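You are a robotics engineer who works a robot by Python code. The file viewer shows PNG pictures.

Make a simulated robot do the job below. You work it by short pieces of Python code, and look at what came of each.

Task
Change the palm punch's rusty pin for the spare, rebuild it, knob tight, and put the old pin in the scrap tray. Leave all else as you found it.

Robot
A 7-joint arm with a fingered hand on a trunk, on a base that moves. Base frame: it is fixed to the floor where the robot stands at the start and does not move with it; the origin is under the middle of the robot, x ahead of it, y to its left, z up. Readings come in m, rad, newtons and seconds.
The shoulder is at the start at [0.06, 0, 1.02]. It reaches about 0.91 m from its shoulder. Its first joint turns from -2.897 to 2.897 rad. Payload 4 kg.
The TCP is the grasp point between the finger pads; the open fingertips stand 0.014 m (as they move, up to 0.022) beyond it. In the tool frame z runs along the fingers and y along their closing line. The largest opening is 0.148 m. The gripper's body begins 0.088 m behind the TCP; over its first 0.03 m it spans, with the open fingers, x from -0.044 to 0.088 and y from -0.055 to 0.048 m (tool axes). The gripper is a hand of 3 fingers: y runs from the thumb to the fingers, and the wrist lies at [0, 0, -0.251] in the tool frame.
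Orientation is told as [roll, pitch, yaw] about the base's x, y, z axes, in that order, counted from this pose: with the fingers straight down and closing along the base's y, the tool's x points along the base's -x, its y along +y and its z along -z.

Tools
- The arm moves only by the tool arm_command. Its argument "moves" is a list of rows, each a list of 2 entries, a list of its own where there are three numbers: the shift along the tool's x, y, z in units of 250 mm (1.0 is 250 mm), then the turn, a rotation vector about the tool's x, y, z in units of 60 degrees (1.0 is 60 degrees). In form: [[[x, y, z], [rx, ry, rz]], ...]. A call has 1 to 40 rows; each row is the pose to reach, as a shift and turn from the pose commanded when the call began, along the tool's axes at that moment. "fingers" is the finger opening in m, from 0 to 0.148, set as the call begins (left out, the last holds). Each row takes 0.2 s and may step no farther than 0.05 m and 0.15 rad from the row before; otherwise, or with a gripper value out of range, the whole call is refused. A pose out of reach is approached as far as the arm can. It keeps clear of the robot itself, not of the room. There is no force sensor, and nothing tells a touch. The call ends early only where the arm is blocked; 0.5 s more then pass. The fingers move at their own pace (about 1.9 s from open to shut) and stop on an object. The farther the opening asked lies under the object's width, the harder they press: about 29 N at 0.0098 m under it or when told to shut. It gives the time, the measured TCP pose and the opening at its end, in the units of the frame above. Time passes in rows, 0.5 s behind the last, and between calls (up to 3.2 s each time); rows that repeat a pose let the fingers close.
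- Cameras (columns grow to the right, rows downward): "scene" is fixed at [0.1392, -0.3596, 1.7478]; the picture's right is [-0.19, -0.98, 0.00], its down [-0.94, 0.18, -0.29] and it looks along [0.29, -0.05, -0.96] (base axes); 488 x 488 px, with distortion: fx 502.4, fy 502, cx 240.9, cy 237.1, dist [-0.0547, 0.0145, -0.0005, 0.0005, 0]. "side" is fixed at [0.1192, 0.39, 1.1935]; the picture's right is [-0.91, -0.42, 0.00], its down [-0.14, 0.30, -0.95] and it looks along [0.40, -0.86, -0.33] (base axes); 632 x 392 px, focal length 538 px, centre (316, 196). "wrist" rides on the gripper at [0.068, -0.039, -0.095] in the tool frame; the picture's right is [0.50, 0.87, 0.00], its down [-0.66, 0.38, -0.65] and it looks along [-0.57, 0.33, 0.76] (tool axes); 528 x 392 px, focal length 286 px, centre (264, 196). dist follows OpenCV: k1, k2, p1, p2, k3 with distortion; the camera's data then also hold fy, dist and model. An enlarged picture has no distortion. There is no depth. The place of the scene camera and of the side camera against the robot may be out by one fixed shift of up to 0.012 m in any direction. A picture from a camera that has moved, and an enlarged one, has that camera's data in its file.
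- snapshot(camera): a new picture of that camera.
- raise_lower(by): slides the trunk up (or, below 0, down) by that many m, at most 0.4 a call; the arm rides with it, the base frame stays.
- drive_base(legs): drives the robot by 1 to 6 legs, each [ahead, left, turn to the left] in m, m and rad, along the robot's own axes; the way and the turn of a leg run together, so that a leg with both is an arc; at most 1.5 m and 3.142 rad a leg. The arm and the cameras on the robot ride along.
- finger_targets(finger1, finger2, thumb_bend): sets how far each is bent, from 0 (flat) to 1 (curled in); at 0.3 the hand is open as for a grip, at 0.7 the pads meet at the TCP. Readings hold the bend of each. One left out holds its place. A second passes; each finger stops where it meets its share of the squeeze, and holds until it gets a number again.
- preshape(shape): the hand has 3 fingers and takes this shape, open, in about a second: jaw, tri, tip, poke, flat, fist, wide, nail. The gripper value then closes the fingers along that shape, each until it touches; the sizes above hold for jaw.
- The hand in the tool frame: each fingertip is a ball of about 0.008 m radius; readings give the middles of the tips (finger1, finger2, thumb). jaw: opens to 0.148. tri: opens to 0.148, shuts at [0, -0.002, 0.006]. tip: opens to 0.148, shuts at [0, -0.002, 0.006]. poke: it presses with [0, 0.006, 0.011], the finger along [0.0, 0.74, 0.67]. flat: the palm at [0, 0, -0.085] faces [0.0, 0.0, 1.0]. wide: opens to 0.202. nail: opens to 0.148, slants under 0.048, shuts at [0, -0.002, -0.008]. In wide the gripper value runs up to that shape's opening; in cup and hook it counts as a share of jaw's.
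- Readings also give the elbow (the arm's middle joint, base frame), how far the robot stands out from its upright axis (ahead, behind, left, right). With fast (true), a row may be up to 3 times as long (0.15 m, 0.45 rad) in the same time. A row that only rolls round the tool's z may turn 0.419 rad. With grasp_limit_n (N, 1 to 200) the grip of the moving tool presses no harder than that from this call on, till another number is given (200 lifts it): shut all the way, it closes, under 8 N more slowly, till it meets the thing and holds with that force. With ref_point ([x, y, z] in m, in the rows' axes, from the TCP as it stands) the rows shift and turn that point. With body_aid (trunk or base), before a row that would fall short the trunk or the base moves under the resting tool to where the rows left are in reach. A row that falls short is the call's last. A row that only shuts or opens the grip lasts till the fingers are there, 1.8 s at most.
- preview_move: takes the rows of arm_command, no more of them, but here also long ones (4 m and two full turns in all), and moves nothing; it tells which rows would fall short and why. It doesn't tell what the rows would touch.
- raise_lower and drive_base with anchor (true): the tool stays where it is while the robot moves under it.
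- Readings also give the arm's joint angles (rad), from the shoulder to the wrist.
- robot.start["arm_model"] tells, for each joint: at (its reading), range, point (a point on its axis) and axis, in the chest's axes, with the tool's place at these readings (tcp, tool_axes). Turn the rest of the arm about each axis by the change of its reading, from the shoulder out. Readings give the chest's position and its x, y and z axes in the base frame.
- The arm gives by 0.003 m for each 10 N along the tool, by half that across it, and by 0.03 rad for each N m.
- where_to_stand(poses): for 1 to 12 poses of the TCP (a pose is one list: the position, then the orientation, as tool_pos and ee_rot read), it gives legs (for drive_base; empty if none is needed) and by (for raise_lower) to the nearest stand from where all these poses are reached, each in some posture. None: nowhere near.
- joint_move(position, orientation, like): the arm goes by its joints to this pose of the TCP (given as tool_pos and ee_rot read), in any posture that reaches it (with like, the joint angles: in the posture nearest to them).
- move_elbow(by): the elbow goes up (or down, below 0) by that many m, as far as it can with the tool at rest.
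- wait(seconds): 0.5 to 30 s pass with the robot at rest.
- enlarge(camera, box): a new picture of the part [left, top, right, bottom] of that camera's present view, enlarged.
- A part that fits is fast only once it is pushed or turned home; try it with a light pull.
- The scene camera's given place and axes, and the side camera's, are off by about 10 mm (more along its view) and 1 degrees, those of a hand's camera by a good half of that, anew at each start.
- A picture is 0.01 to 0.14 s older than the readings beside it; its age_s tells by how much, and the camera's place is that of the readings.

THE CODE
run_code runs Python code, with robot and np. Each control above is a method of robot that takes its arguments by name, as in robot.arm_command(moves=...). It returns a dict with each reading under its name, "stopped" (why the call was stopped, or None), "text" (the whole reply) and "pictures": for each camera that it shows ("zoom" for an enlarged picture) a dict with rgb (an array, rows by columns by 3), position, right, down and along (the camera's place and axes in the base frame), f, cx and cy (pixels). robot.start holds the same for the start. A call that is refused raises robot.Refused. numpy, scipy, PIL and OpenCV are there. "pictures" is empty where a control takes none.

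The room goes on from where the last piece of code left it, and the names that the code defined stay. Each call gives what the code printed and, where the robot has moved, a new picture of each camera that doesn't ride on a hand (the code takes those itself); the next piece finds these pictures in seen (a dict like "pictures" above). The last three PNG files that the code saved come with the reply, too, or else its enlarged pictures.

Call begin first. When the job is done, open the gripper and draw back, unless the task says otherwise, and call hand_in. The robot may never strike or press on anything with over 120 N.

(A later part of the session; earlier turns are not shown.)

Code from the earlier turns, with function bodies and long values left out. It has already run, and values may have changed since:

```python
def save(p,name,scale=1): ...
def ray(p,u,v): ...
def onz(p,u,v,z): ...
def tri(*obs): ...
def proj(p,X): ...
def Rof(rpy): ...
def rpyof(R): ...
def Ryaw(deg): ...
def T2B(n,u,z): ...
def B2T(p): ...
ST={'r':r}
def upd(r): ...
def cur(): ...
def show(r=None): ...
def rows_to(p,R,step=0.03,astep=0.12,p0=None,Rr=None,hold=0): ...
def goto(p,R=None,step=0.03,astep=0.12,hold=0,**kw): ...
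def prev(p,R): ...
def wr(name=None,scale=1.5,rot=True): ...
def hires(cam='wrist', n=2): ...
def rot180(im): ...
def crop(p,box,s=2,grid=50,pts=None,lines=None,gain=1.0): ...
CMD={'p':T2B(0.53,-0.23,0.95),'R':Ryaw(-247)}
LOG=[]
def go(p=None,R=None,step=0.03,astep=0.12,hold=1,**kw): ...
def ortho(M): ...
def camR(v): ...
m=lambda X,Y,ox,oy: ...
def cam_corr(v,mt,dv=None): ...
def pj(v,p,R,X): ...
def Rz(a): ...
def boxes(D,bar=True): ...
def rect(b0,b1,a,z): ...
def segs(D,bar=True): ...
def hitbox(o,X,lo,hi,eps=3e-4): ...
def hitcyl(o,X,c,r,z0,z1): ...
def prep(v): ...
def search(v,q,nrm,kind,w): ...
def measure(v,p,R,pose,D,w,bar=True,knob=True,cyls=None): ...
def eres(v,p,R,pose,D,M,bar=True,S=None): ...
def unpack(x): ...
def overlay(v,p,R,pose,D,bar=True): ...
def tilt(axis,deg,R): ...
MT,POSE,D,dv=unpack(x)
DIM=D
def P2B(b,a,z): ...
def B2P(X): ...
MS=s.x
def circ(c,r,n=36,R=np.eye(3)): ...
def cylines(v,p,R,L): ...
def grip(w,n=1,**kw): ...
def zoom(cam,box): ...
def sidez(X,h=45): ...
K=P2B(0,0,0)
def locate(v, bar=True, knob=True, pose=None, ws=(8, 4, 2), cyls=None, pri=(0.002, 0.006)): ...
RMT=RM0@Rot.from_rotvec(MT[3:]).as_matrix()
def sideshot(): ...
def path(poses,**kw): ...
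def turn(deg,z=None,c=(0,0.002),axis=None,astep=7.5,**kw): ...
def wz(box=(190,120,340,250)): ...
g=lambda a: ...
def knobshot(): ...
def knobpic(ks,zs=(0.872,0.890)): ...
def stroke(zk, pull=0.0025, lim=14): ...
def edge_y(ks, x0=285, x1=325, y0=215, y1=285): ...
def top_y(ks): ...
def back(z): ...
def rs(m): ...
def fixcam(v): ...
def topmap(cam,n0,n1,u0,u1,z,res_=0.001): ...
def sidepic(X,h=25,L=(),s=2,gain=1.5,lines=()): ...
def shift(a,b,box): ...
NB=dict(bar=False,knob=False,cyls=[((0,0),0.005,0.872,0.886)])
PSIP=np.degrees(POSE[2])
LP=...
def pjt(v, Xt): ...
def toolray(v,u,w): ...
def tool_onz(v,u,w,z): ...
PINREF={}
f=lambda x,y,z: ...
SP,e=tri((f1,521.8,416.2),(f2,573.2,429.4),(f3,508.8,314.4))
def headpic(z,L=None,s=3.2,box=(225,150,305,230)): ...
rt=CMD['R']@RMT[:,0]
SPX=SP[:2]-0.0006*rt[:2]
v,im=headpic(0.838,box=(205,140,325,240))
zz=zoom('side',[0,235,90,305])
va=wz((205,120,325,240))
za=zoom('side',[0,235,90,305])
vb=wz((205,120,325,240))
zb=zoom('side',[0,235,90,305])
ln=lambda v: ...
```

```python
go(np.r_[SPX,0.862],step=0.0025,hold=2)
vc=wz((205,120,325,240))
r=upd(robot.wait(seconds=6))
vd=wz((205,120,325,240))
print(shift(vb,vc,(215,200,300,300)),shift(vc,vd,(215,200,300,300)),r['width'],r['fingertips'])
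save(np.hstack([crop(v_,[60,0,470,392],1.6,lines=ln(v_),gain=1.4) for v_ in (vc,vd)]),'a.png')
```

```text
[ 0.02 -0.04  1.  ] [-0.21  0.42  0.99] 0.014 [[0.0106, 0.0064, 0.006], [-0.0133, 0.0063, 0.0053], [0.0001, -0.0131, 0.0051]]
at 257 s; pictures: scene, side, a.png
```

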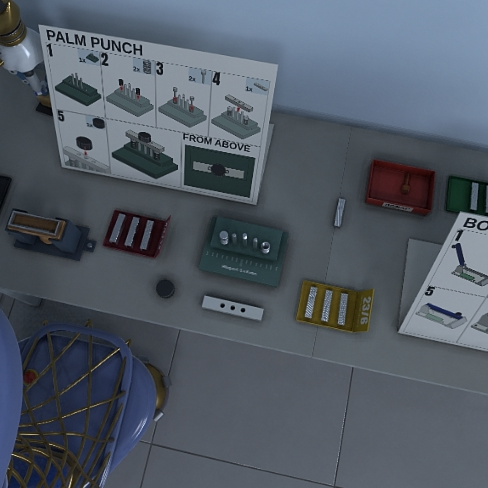

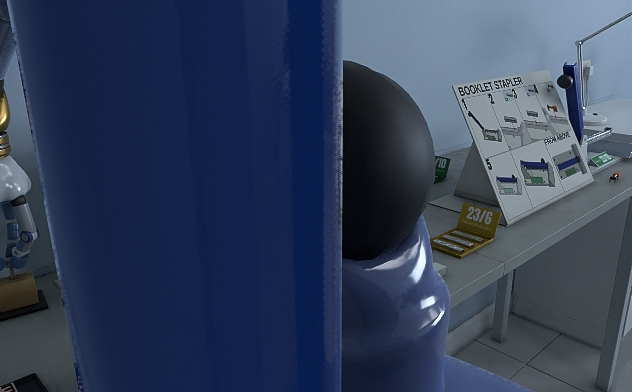

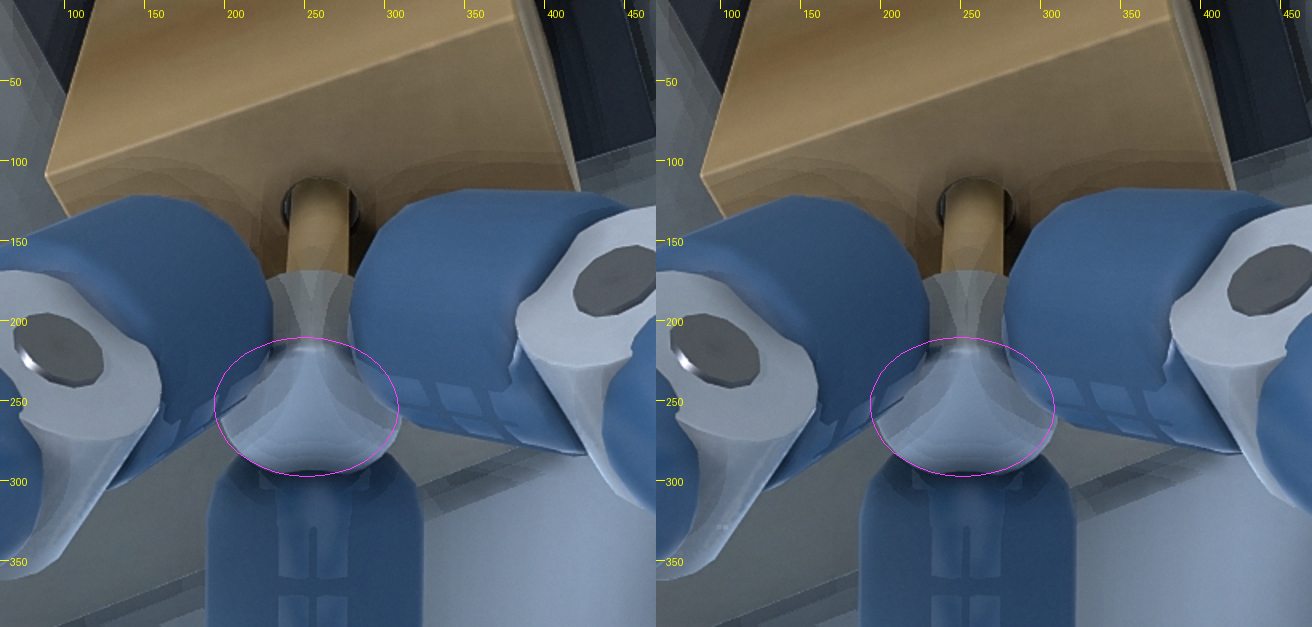

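```python
go(np.r_[SPX,0.895],step=0.003,hold=2)
ve=wz((205,120,325,240)); zb=zoom('side',[0,215,120,305])
go(T2B(0.75,0.28,0.92),step=0.012)
go(T2B(0.60,0.27,1.0),step=0.02)
go(T2B(0.50,0.203,1.02),step=0.02,hold=2); show()
vf=wz((205,120,325,240))
print(shift(vd,ve,(215,200,300,300)),shift(ve,vf,(215,200,300,300)))
save(np.hstack([crop(v_,[60,0,470,392],1.6,lines=ln(v_),gain=1.4) for v_ in (ve,vf)]),'a.png')
save(crop(zb,[0,0,260,392],2.4,gain=1.6),'b.png')
```

```text
t 265.4 pos [ 0.5386 -0.0027  1.02  ] T [0.499  0.2027 1.02  ] rpy [ -0.23   0.   -82.45] w 0.0149 q [-0.047, 0.04, -0.045, 2.204, 0.002, 0.901, -0.524] elb [0.2849, 0.1021, 1.4448]
[0.05 0.08 1.  ] [-1.53  1.43  0.95]
at 265 s; pictures: scene, side, a.png, b.png
```

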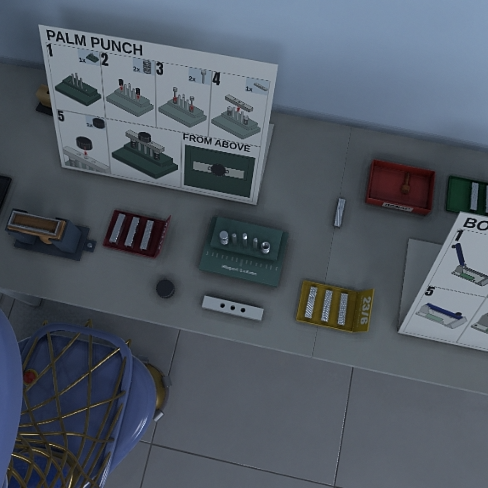

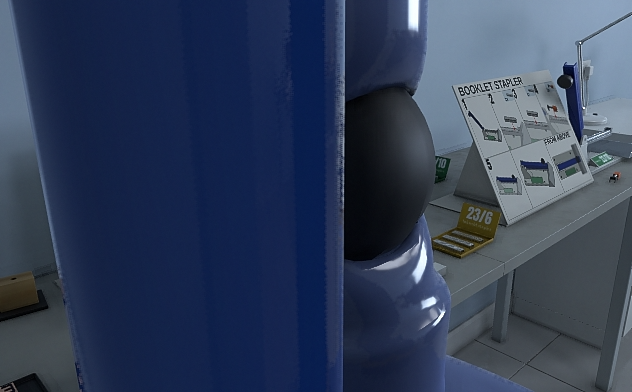

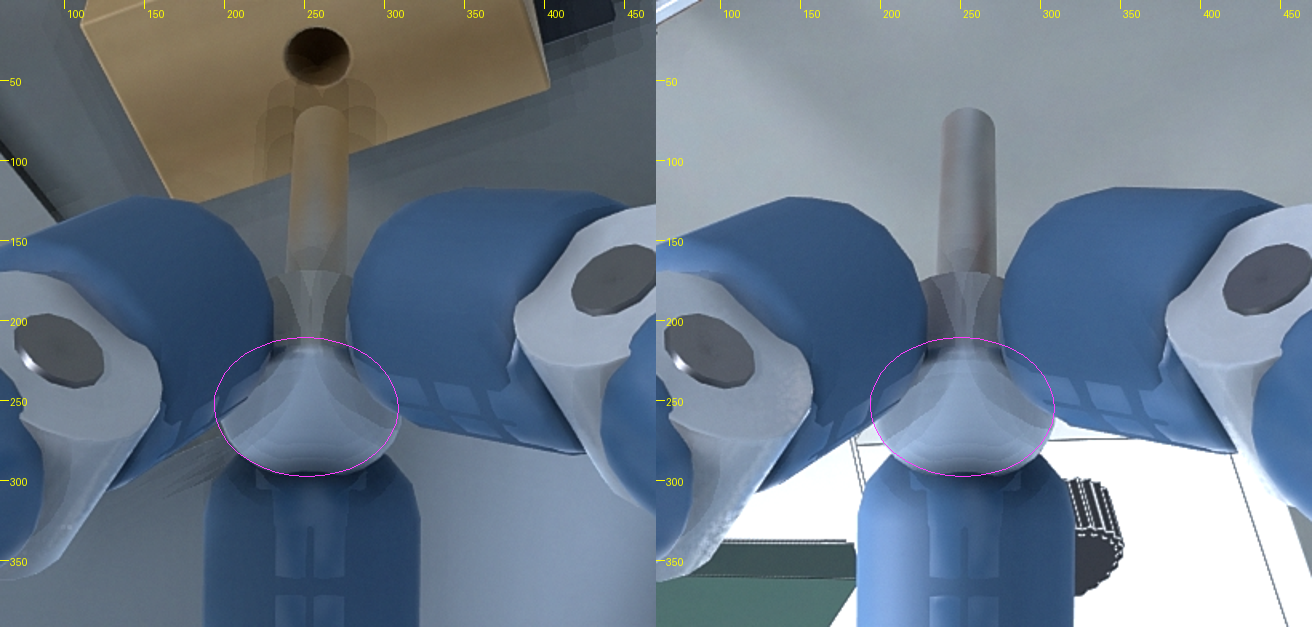

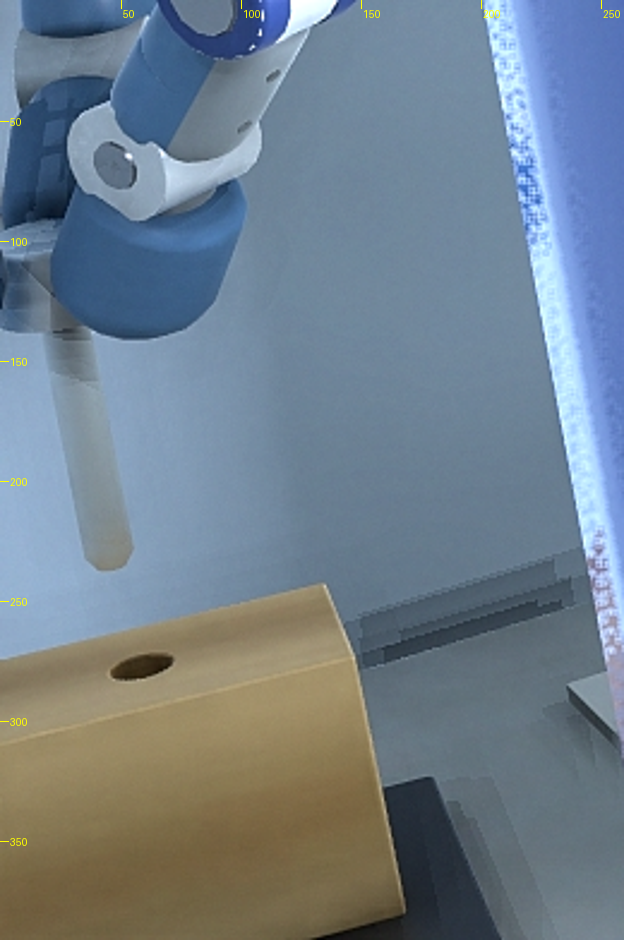

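```python
r=upd(robot.drive_base(legs=[[-0.045,0,0],[0,-0.44,0]])); show()
r=upd(robot.raise_lower(by=-0.088)); show(); print(B2T(np.array(r['chest position'])),r['robot x, y, heading'])
CMD['p'],CMD['R']=cur(); LOG.clear()
vg=wz((205,120,325,240)); print(shift(vf,vg,(215,200,300,300)))
go(P2B(-0.04,-0.04,0.94),Ryaw(PSIP),step=0.015,astep=0.1)
go(P2B(0,-0.04,0.94),Ryaw(PSIP),step=0.012,hold=2); ST['psi']=PSIP; show()
v=hires(); locate(v,ws=(20,12,6,3,2),pri=(0.01,0.01),**NB); print(B2P(CMD['p']))
save(crop(v,[330,0,830,500],2,lines=overlay(v,v['p'],v['R'],POSE,DIM,False)+cylines(v,v['p'],v['R'],LP),gain=1.2),'a.png')
save(sidepic(P2B(0,-0.03,0.885),45,L=LP),'b.png')
```

```text
t 269.2 pos [ 0.334  -0.3898  1.021 ] T [ 0.4573 -0.2331  1.021 ] rpy [ -0.06   0.06 -82.05] w 0.0142 q [-0.047, 0.038, -0.045, 2.206, 0.0, 0.897, -0.52] elb [0.0786, -0.2893, 1.4459]
t 270.8 pos [ 0.3328 -0.3888  0.9325] T [ 0.4558 -0.2326  0.9325] rpy [ -0.06   0.   -82.05] w 0.013 q [-0.005, 0.038, 0.0, 2.206, -0.002, 0.899, -0.518] elb [0.0756, -0.2857, 1.3571]
[ 0.0709 -0.2346  1.0209] [-0.0233, -0.2436, -0.388]
[-0.95 -1.67  0.96]
t 275.1 pos [ 0.3951 -0.4581  0.9394] T [ 0.5399 -0.273   0.9394] rpy [ -0.11   0.   -24.06] w 0.0131 q [0.11, 0.255, 0.016, 1.899, -0.009, 0.988, -1.627] elb [0.1376, -0.3192, 1.3387]
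n 113 res 0.22 d [ 0.3  0.9 -2.1  1.2 -3.9  1.3] tool(P) [ 0.0014 -0.0399  0.9385] rpy [ -0.12  -0.21 -23.99]
[ 0.   -0.04  0.94]
at 275 s; pictures: scene, side, a.png, b.png
```

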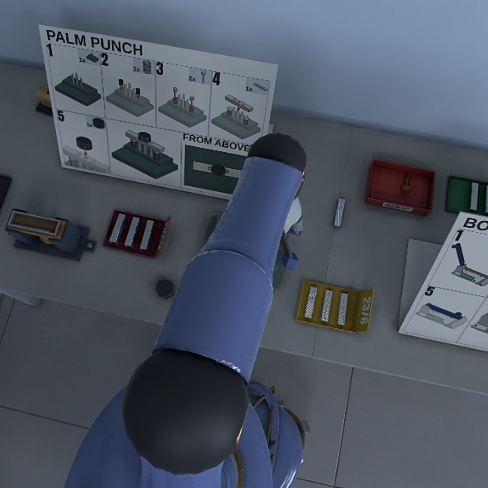

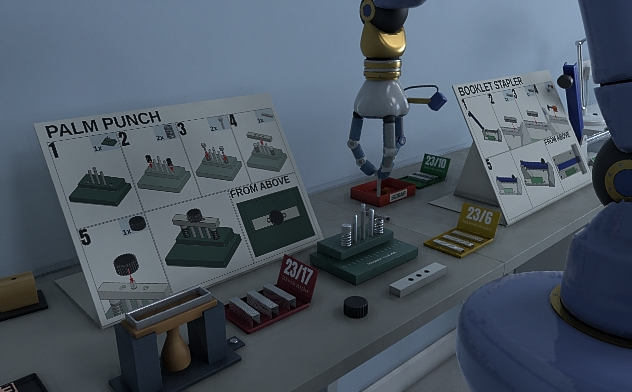

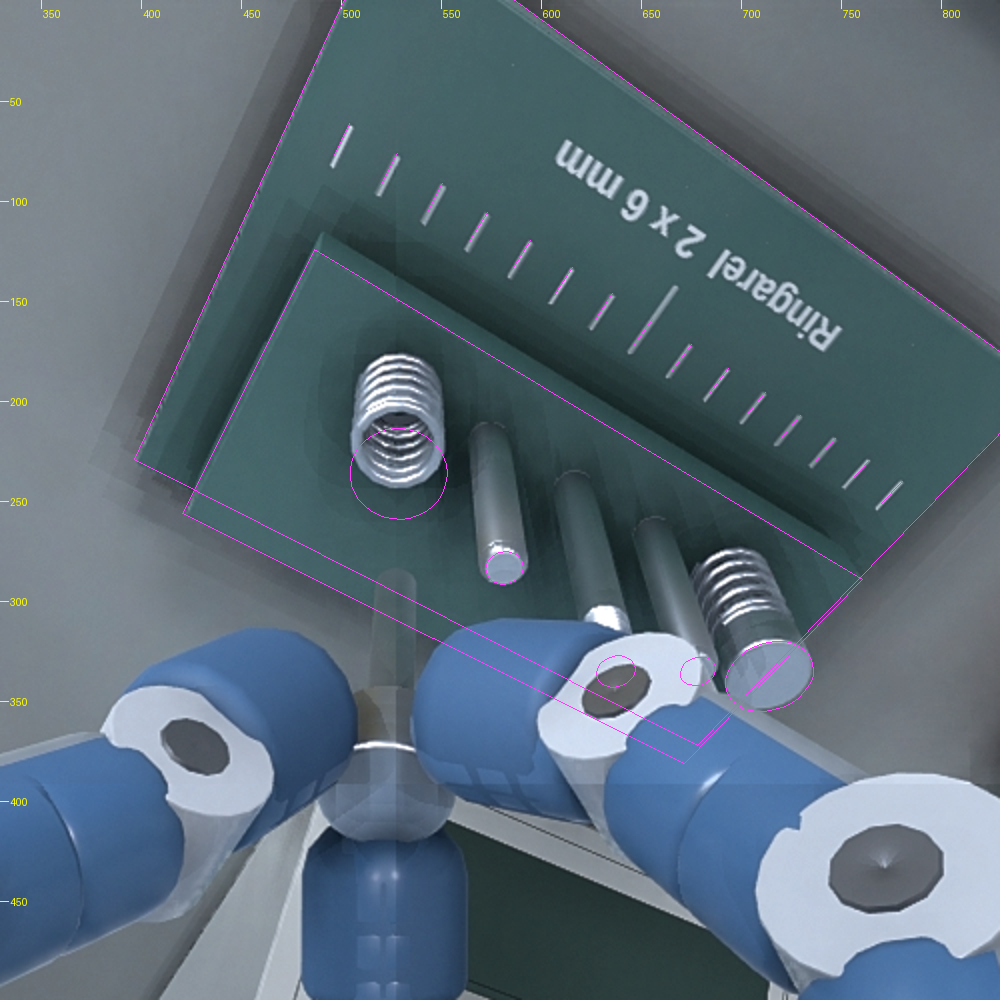

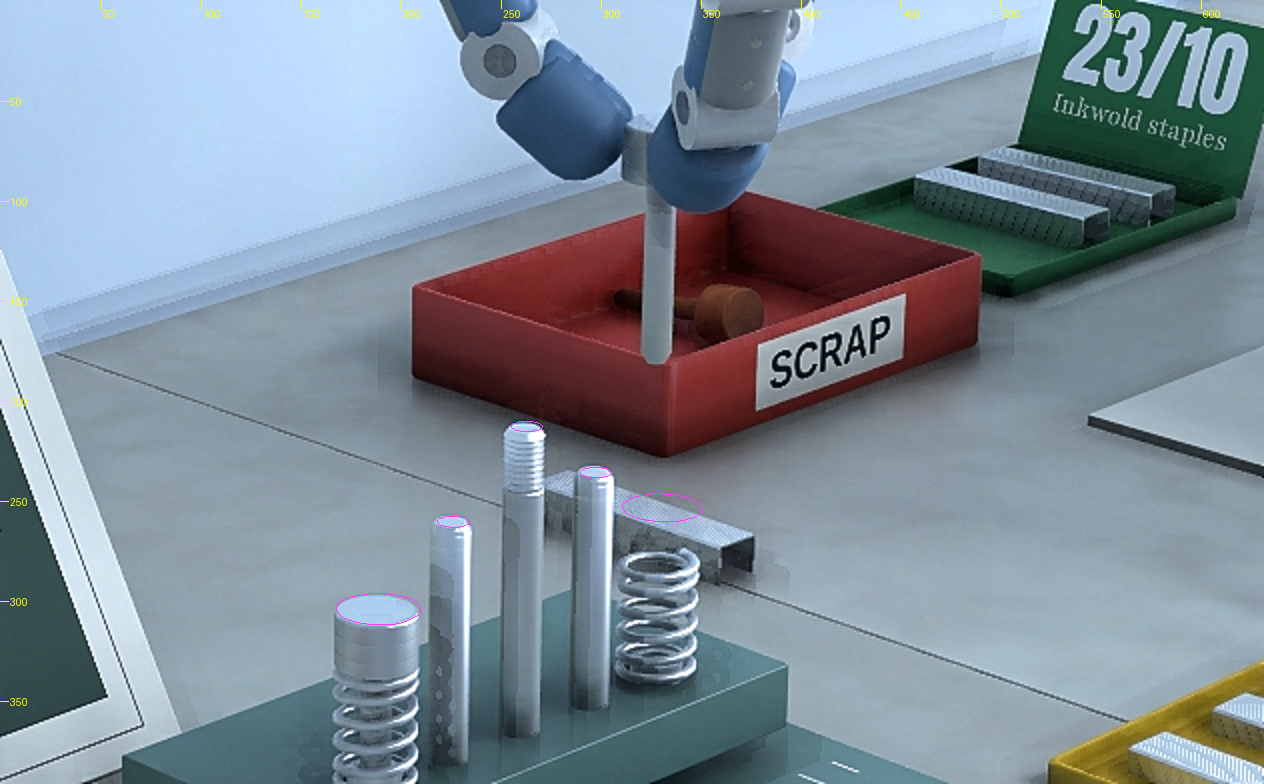

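```python
go(P2B(-0.0015,-0.0405,0.905),step=0.006,hold=2); show()
def pinpics(zref):
    sa=sidez(P2B(0,-0.03,0.862),28); va=wz((190,80,340,250))
    rs_,rv_,_=PINREF[zref]
    save(np.hstack([crop(x,[270,80,410,360],4,grid=20,gain=1.5) for x in (rs_,sa)]),'a.png')
    save(np.hstack([crop(x,[190,50,330,320],4,grid=20,gain=1.4) for x in (rv_,va)]),'b.png')
    return sa,va
sa,va=pinpics(0.902)
print(shift(PINREF[0.902][1],va,(225,65,330,135)))
```

```text
t 276.8 pos [ 0.3931 -0.4573  0.9054] T [ 0.5377 -0.273   0.9054] rpy [ -0.11   0.   -24.06] w 0.0135 q [0.112, 0.302, 0.017, 1.953, -0.01, 0.887, -1.625] elb [0.152, -0.3263, 1.3289]
[-0.97 -4.92  0.96]
at 277 s; pictures: scene, side, a.png, b.png
```

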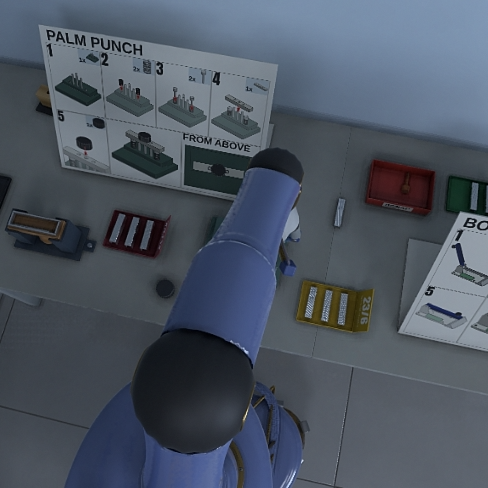

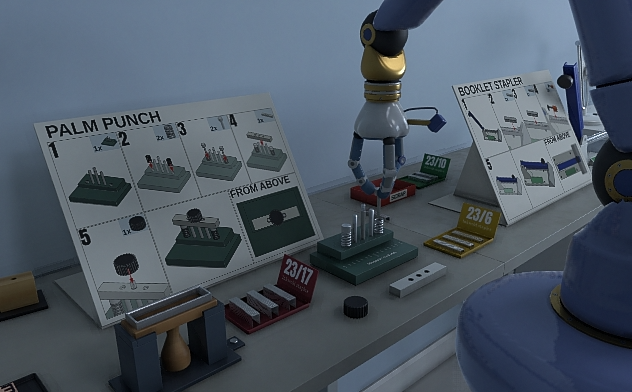

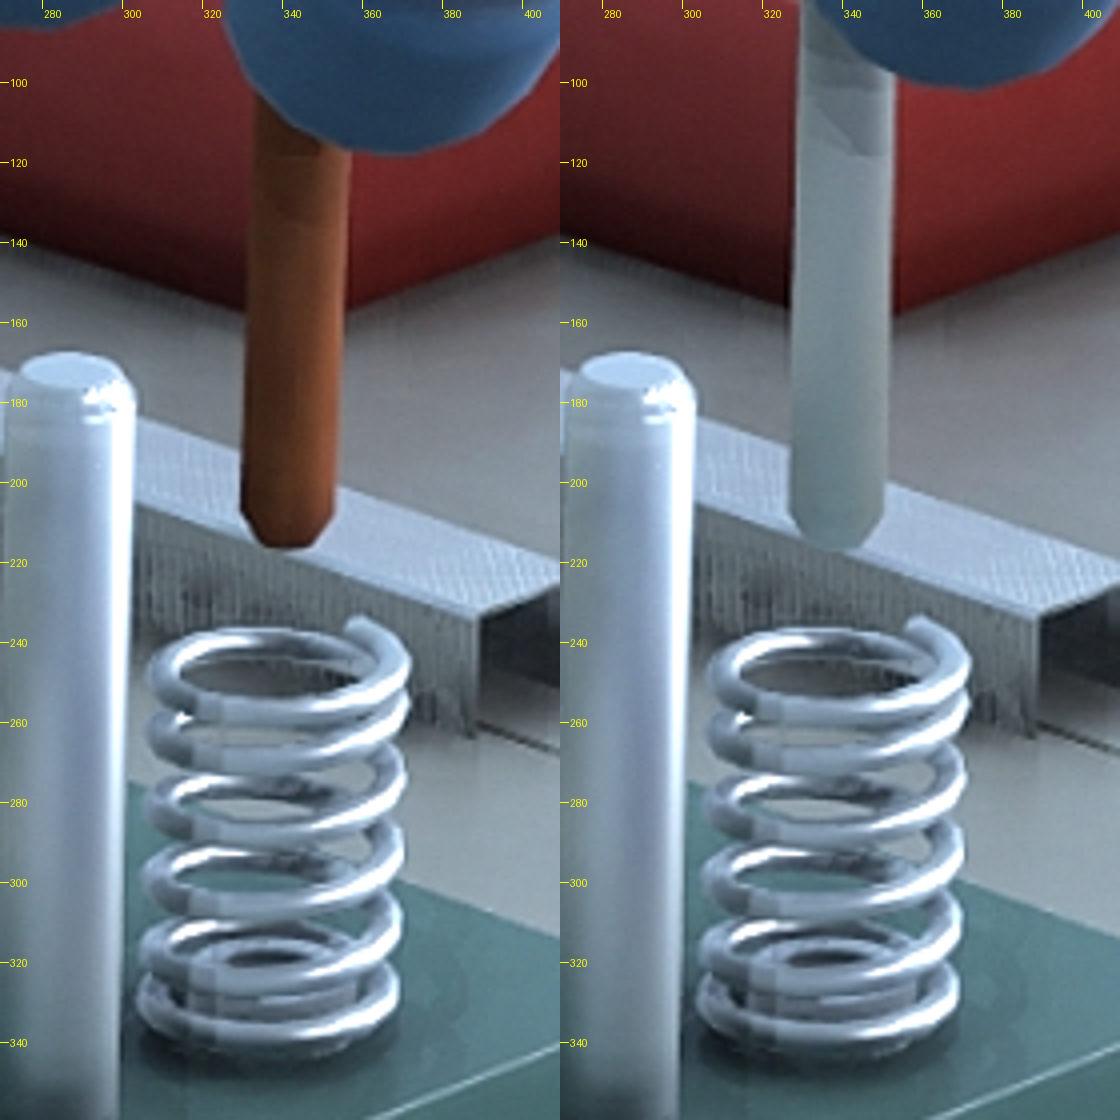

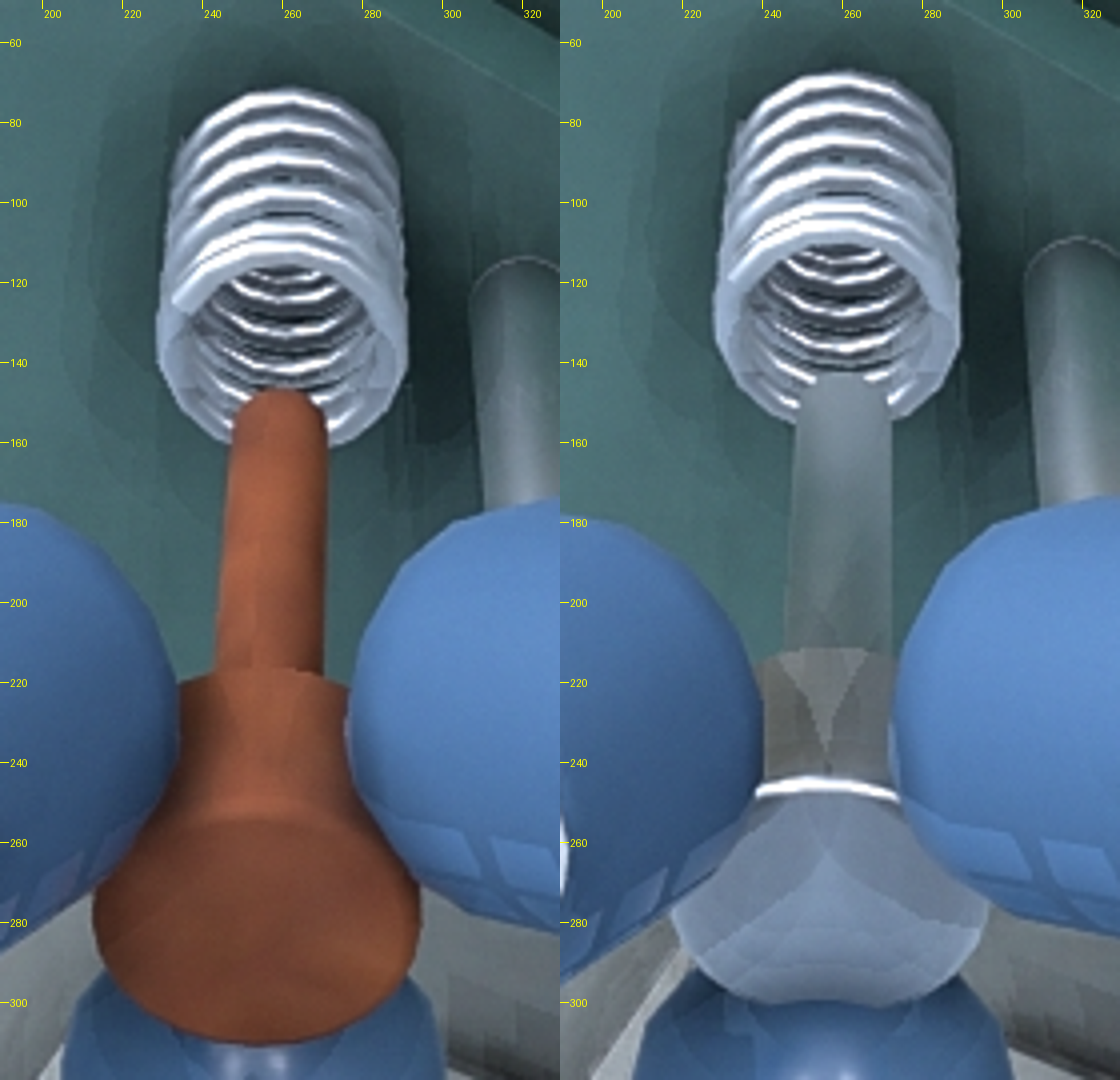

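```python
PX=CMD['p'][:2]+[-0.00043,-0.0005]
go(np.r_[PX,0.902],step=0.002)
go(np.r_[PX,0.8785],step=0.003,hold=2); show()
sa=sidez(P2B(0,-0.03,0.862),28); va=wz((190,80,340,250))
rs_,rv_,_=PINREF[0.875]
save(np.hstack([crop(x,[270,140,410,360],4,grid=20,gain=1.5) for x in (rs_,sa)]),'a.png')
save(np.hstack([crop(x,[190,90,330,320],4,grid=20,gain=1.4) for x in (rv_,va)]),'b.png')
```

```text
t 279.8 pos [ 0.3914 -0.4583  0.8777] T [ 0.5365 -0.2746  0.8777] rpy [ -0.11   0.   -24.06] w 0.0142 q [0.08, 0.347, -0.024, 1.984, 0.007, 0.81, -1.644] elb [0.1635, -0.3377, 1.3239]
at 280 s; pictures: scene, side, a.png, b.png
```

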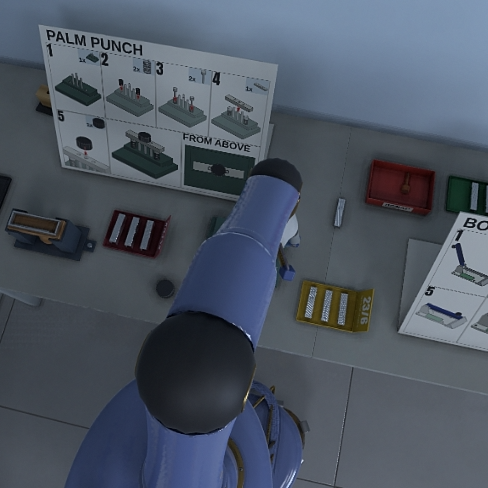

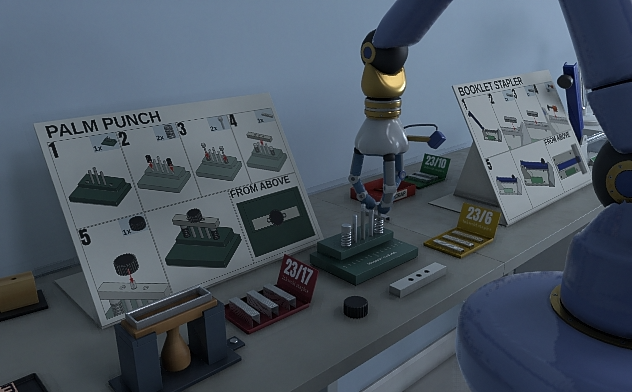

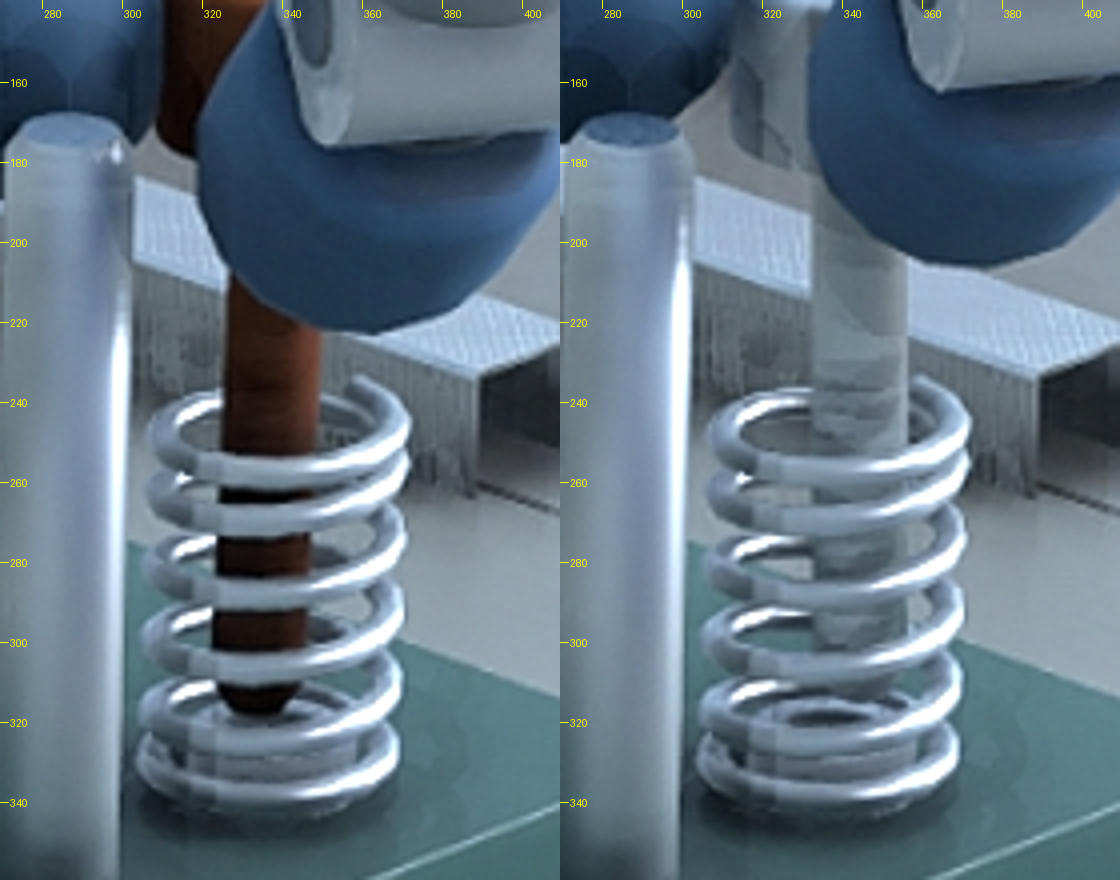

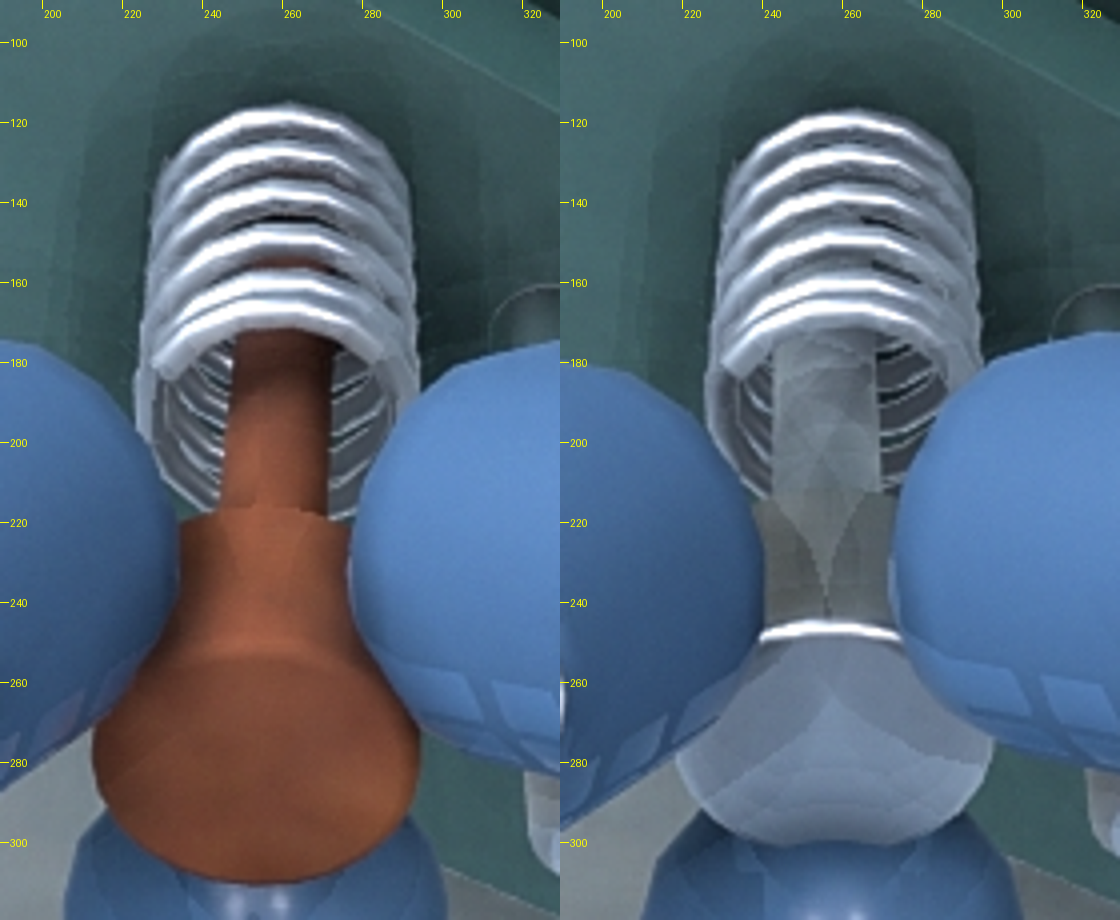

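```python
PX=PX+[0.0011,0.0016]
go(np.r_[PX,0.8785],step=0.001,hold=2); show()
def look2():
    sa=zoom('side',[366,208,402,244]); va=wz((235,125,290,190))
    p,R=cam_corr(sa,MS)
    save(np.hstack([crop(sa,[190,0,440,392],2.5,grid=20,gain=1.5),crop(va,[130,0,400,392],2.5,grid=20,gain=1.5)]),'a.png')
    return sa,va
sa,va=look2()
```

```text
t 280.7 pos [ 0.3933 -0.4569  0.879 ] T [ 0.5377 -0.2726  0.879 ] rpy [ -0.11   0.   -24.06] w 0.0142 q [0.077, 0.347, -0.023, 1.981, 0.007, 0.813, -1.641] elb [0.1635, -0.3377, 1.3239]
at 281 s; pictures: scene, side, a.png
```

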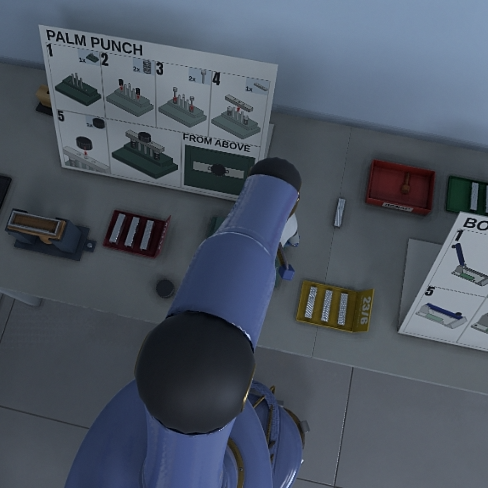

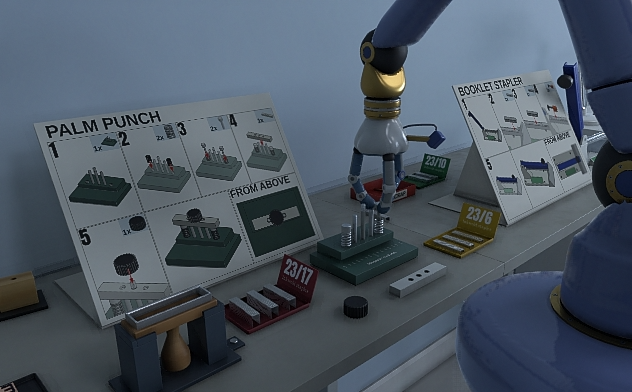

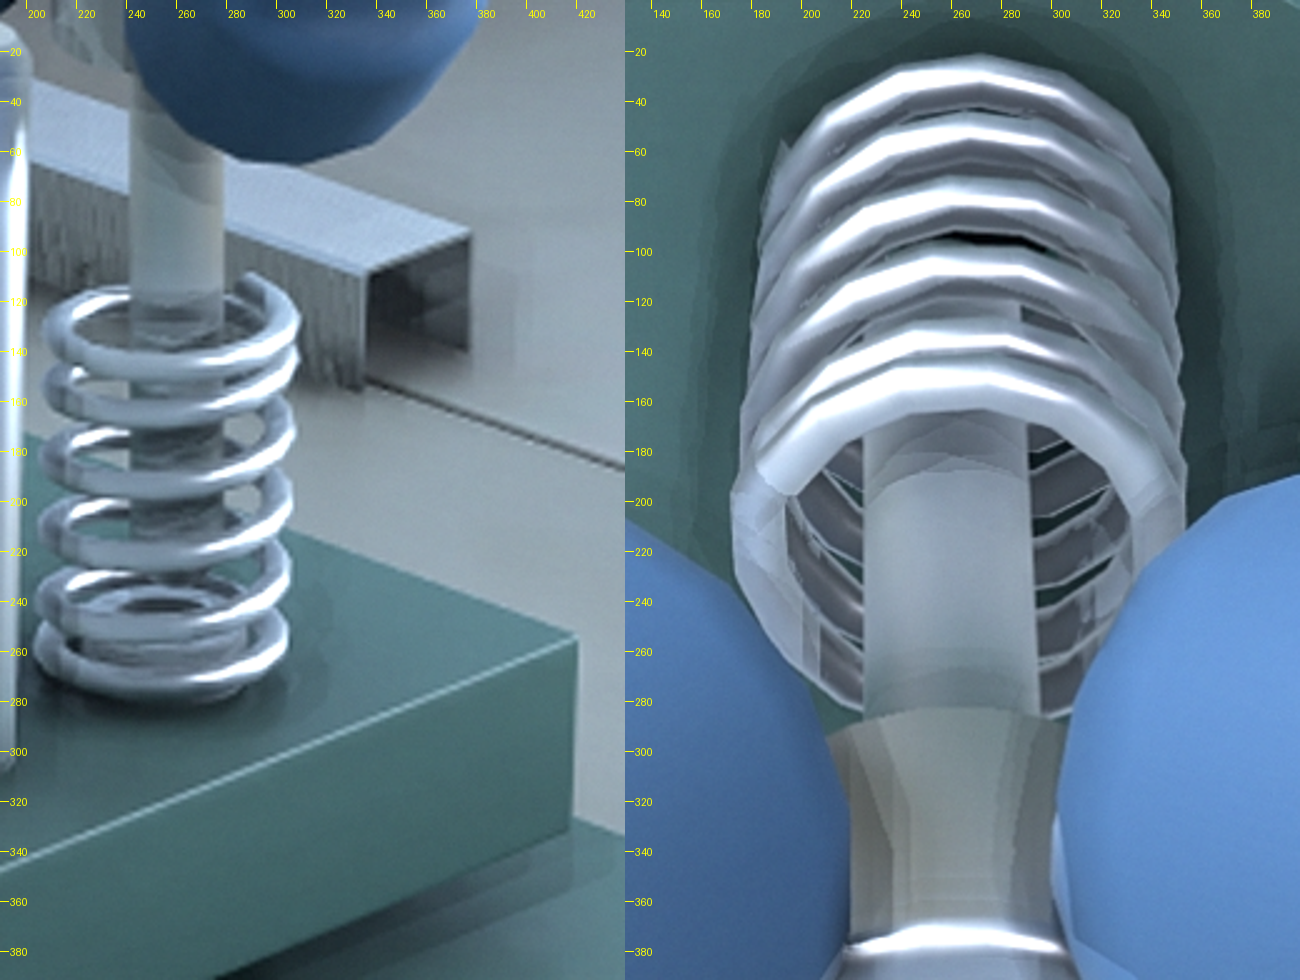

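```python
PX=PX+[0.0004,0.0009]
go(np.r_[PX,0.8765],step=0.001,hold=2); show()
sa,va=look2()
```

```text
t 281.8 pos [ 0.394  -0.4566  0.8763] T [ 0.5383 -0.272   0.8763] rpy [ -0.11   0.   -24.06] w 0.0134 q [0.075, 0.351, -0.023, 1.984, 0.007, 0.805, -1.637] elb [0.1659, -0.3357, 1.3243]
at 282 s; pictures: scene, side, a.png
```

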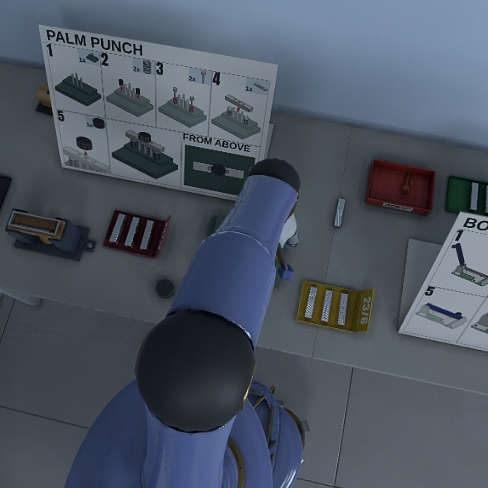

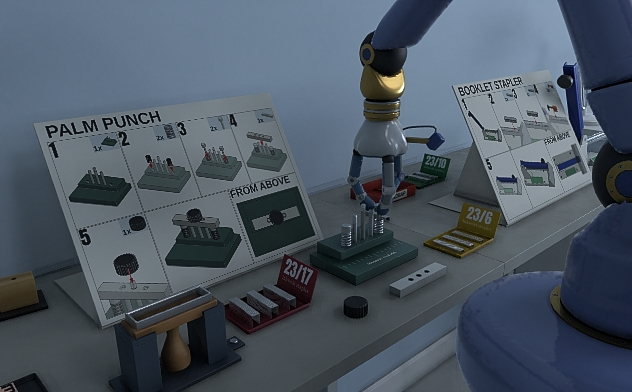

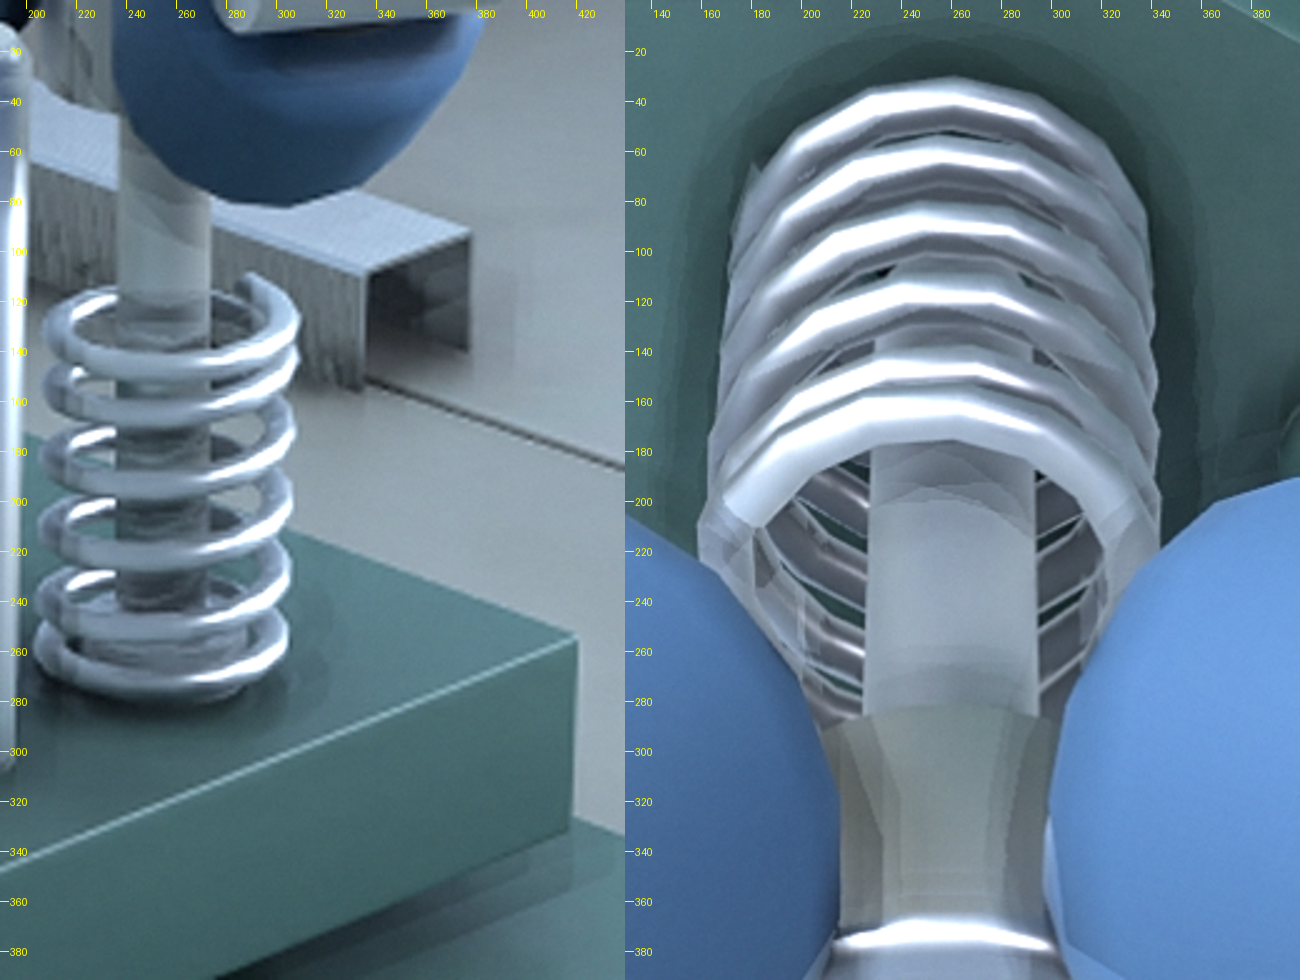

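```python
PX=PX+[-0.0001,-0.0004]
ims=[];wi=[]
for z in (0.871,0.8655,0.8615):
    go(np.r_[PX,z],step=0.0012,hold=2); print(z,B2P(cur()[0]),ST['r']['width'],ST['r']['fingertips'])
    sa=zoom('side',[366,202,402,238]); va=wz((225,130,300,230))
    ims.append(crop(sa,[160,0,400,392],1.8,grid=0,gain=1.5)); wi.append(crop(va,[145,0,385,392],1.8,grid=0,gain=1.5))
    if cur()[0][2]>z+0.0025: break
save(np.vstack([np.hstack(ims),np.hstack(wi)]),'a.png')
```

```text
0.871 [-0.0012 -0.0387  0.8706] 0.0134 [[0.0111, 0.0053, 0.0045], [-0.0133, 0.0063, 0.0053], [0.0003, -0.0132, 0.0055]]
0.8655 [-0.0006 -0.0393  0.8658] 0.0135 [[0.0111, 0.0053, 0.0045], [-0.0133, 0.0063, 0.0053], [0.0003, -0.0132, 0.0055]]
0.8615 [-0.0003 -0.0396  0.8607] 0.0135 [[0.0111, 0.0053, 0.0045], [-0.0133, 0.0063, 0.0053], [0.0003, -0.0132, 0.0055]]
at 286 s; pictures: scene, side, a.png
```

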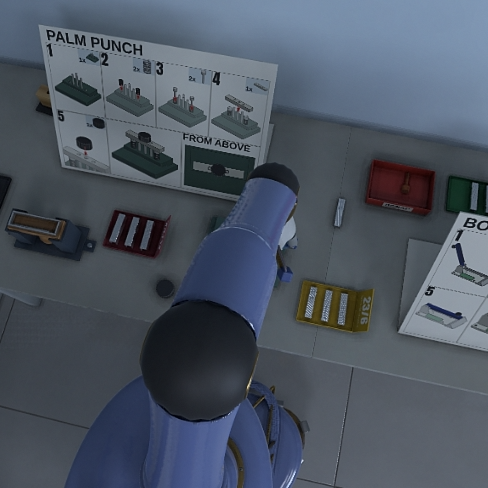

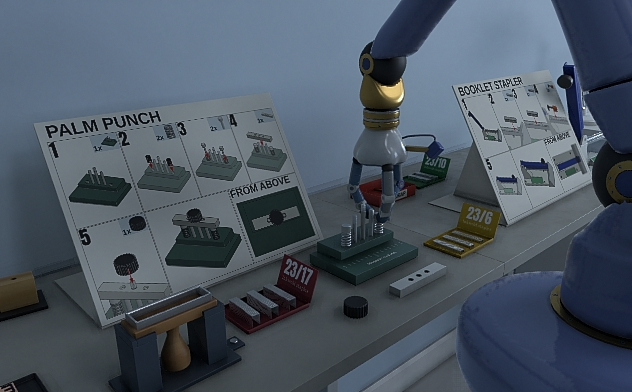

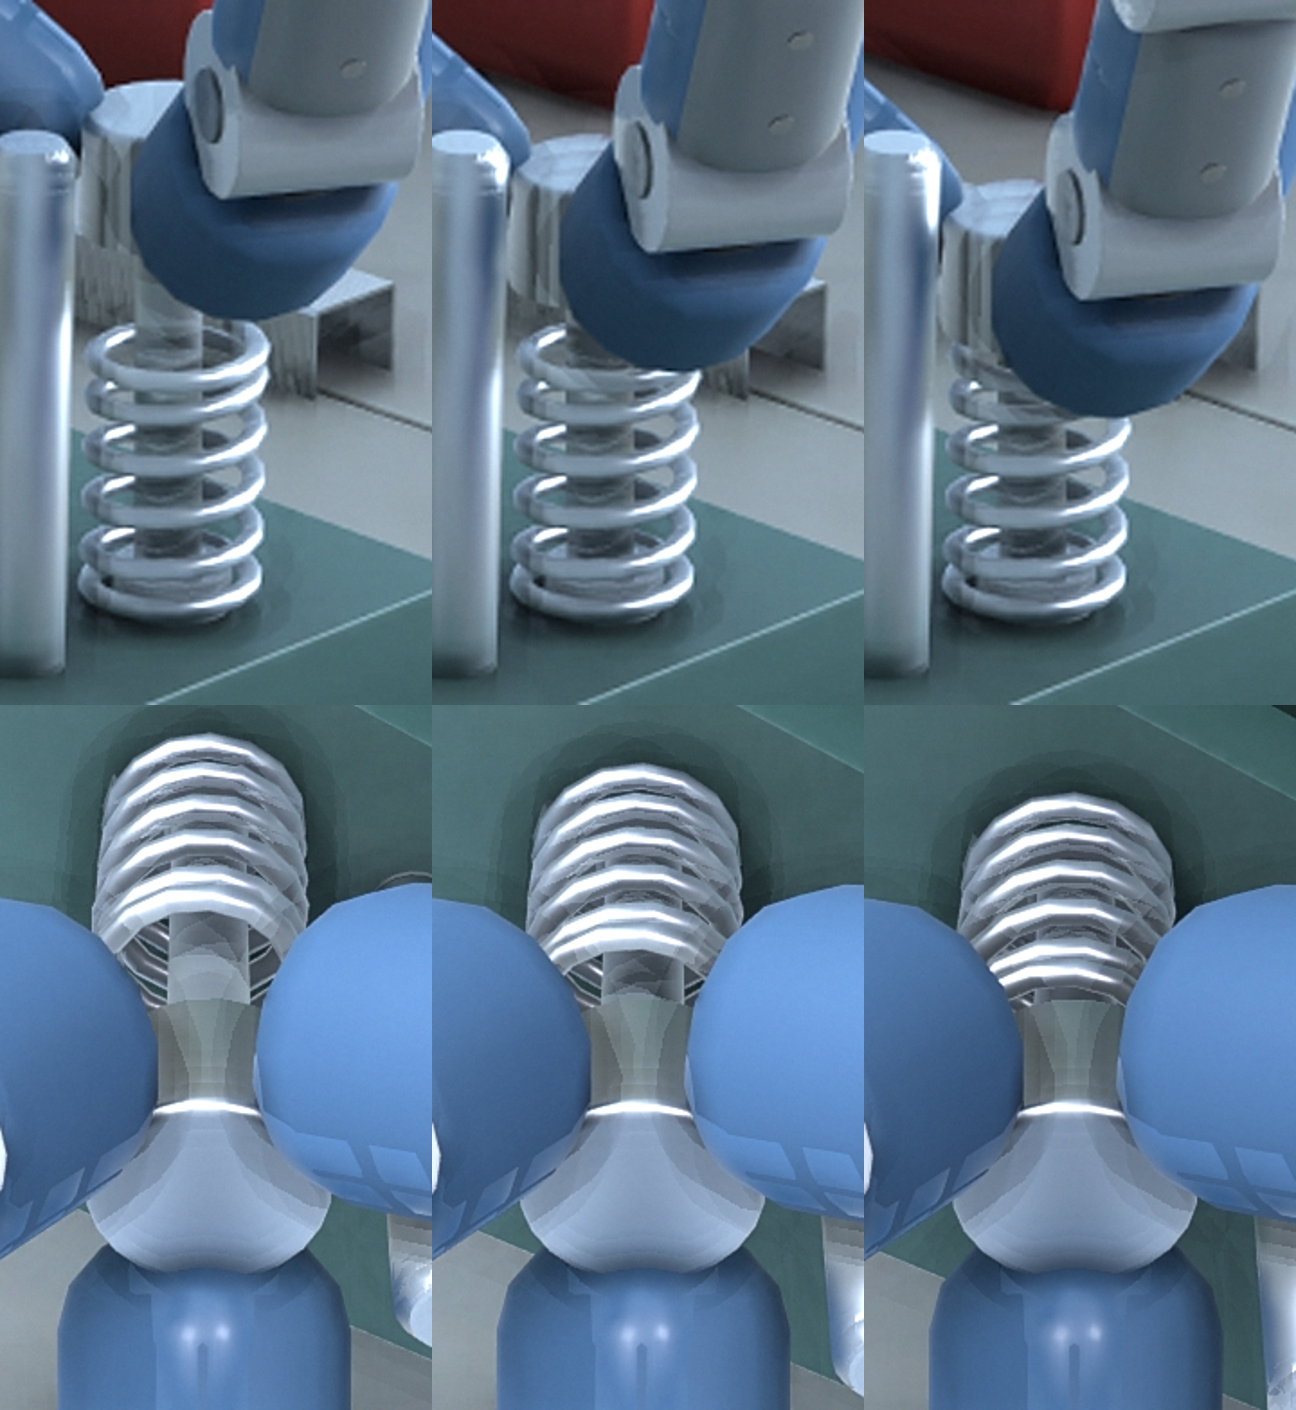

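```python
go(np.r_[PX,0.8595],step=0.001,hold=2); print(B2P(cur()[0]))
grip(0.032,n=2)
go(np.r_[PX,0.905],step=0.006,hold=2)
v2=hires(); locate(v2,**NB); print(B2P(CMD['p']))
save(crop(v2,[400,100,750,450],3,lines=cylines(v2,v2['p'],v2['R'],LP),gain=1.2),'b.png')
save(sidepic(K+[0,0,0.85],25,L=LP),'c.png')
```

```text
[-0.0011 -0.0405  0.8589]
w 0.0325 [0.62, 0.62, 0.61] [[0.0201, 0.0121, 0.0061], [-0.02, 0.0117, 0.0063], [0.0001, -0.0235, 0.0063]]
n 115 res 0.2 d [ 1.1 -0.8 -1.9  3.9 -0.9  1.2] tool(P) [ 0.0013 -0.0392  0.9032] rpy [  0.06   0.05 -24.02]
[-0.0013 -0.0386  0.905 ]
at 291 s; pictures: scene, side, b.png, c.png
```

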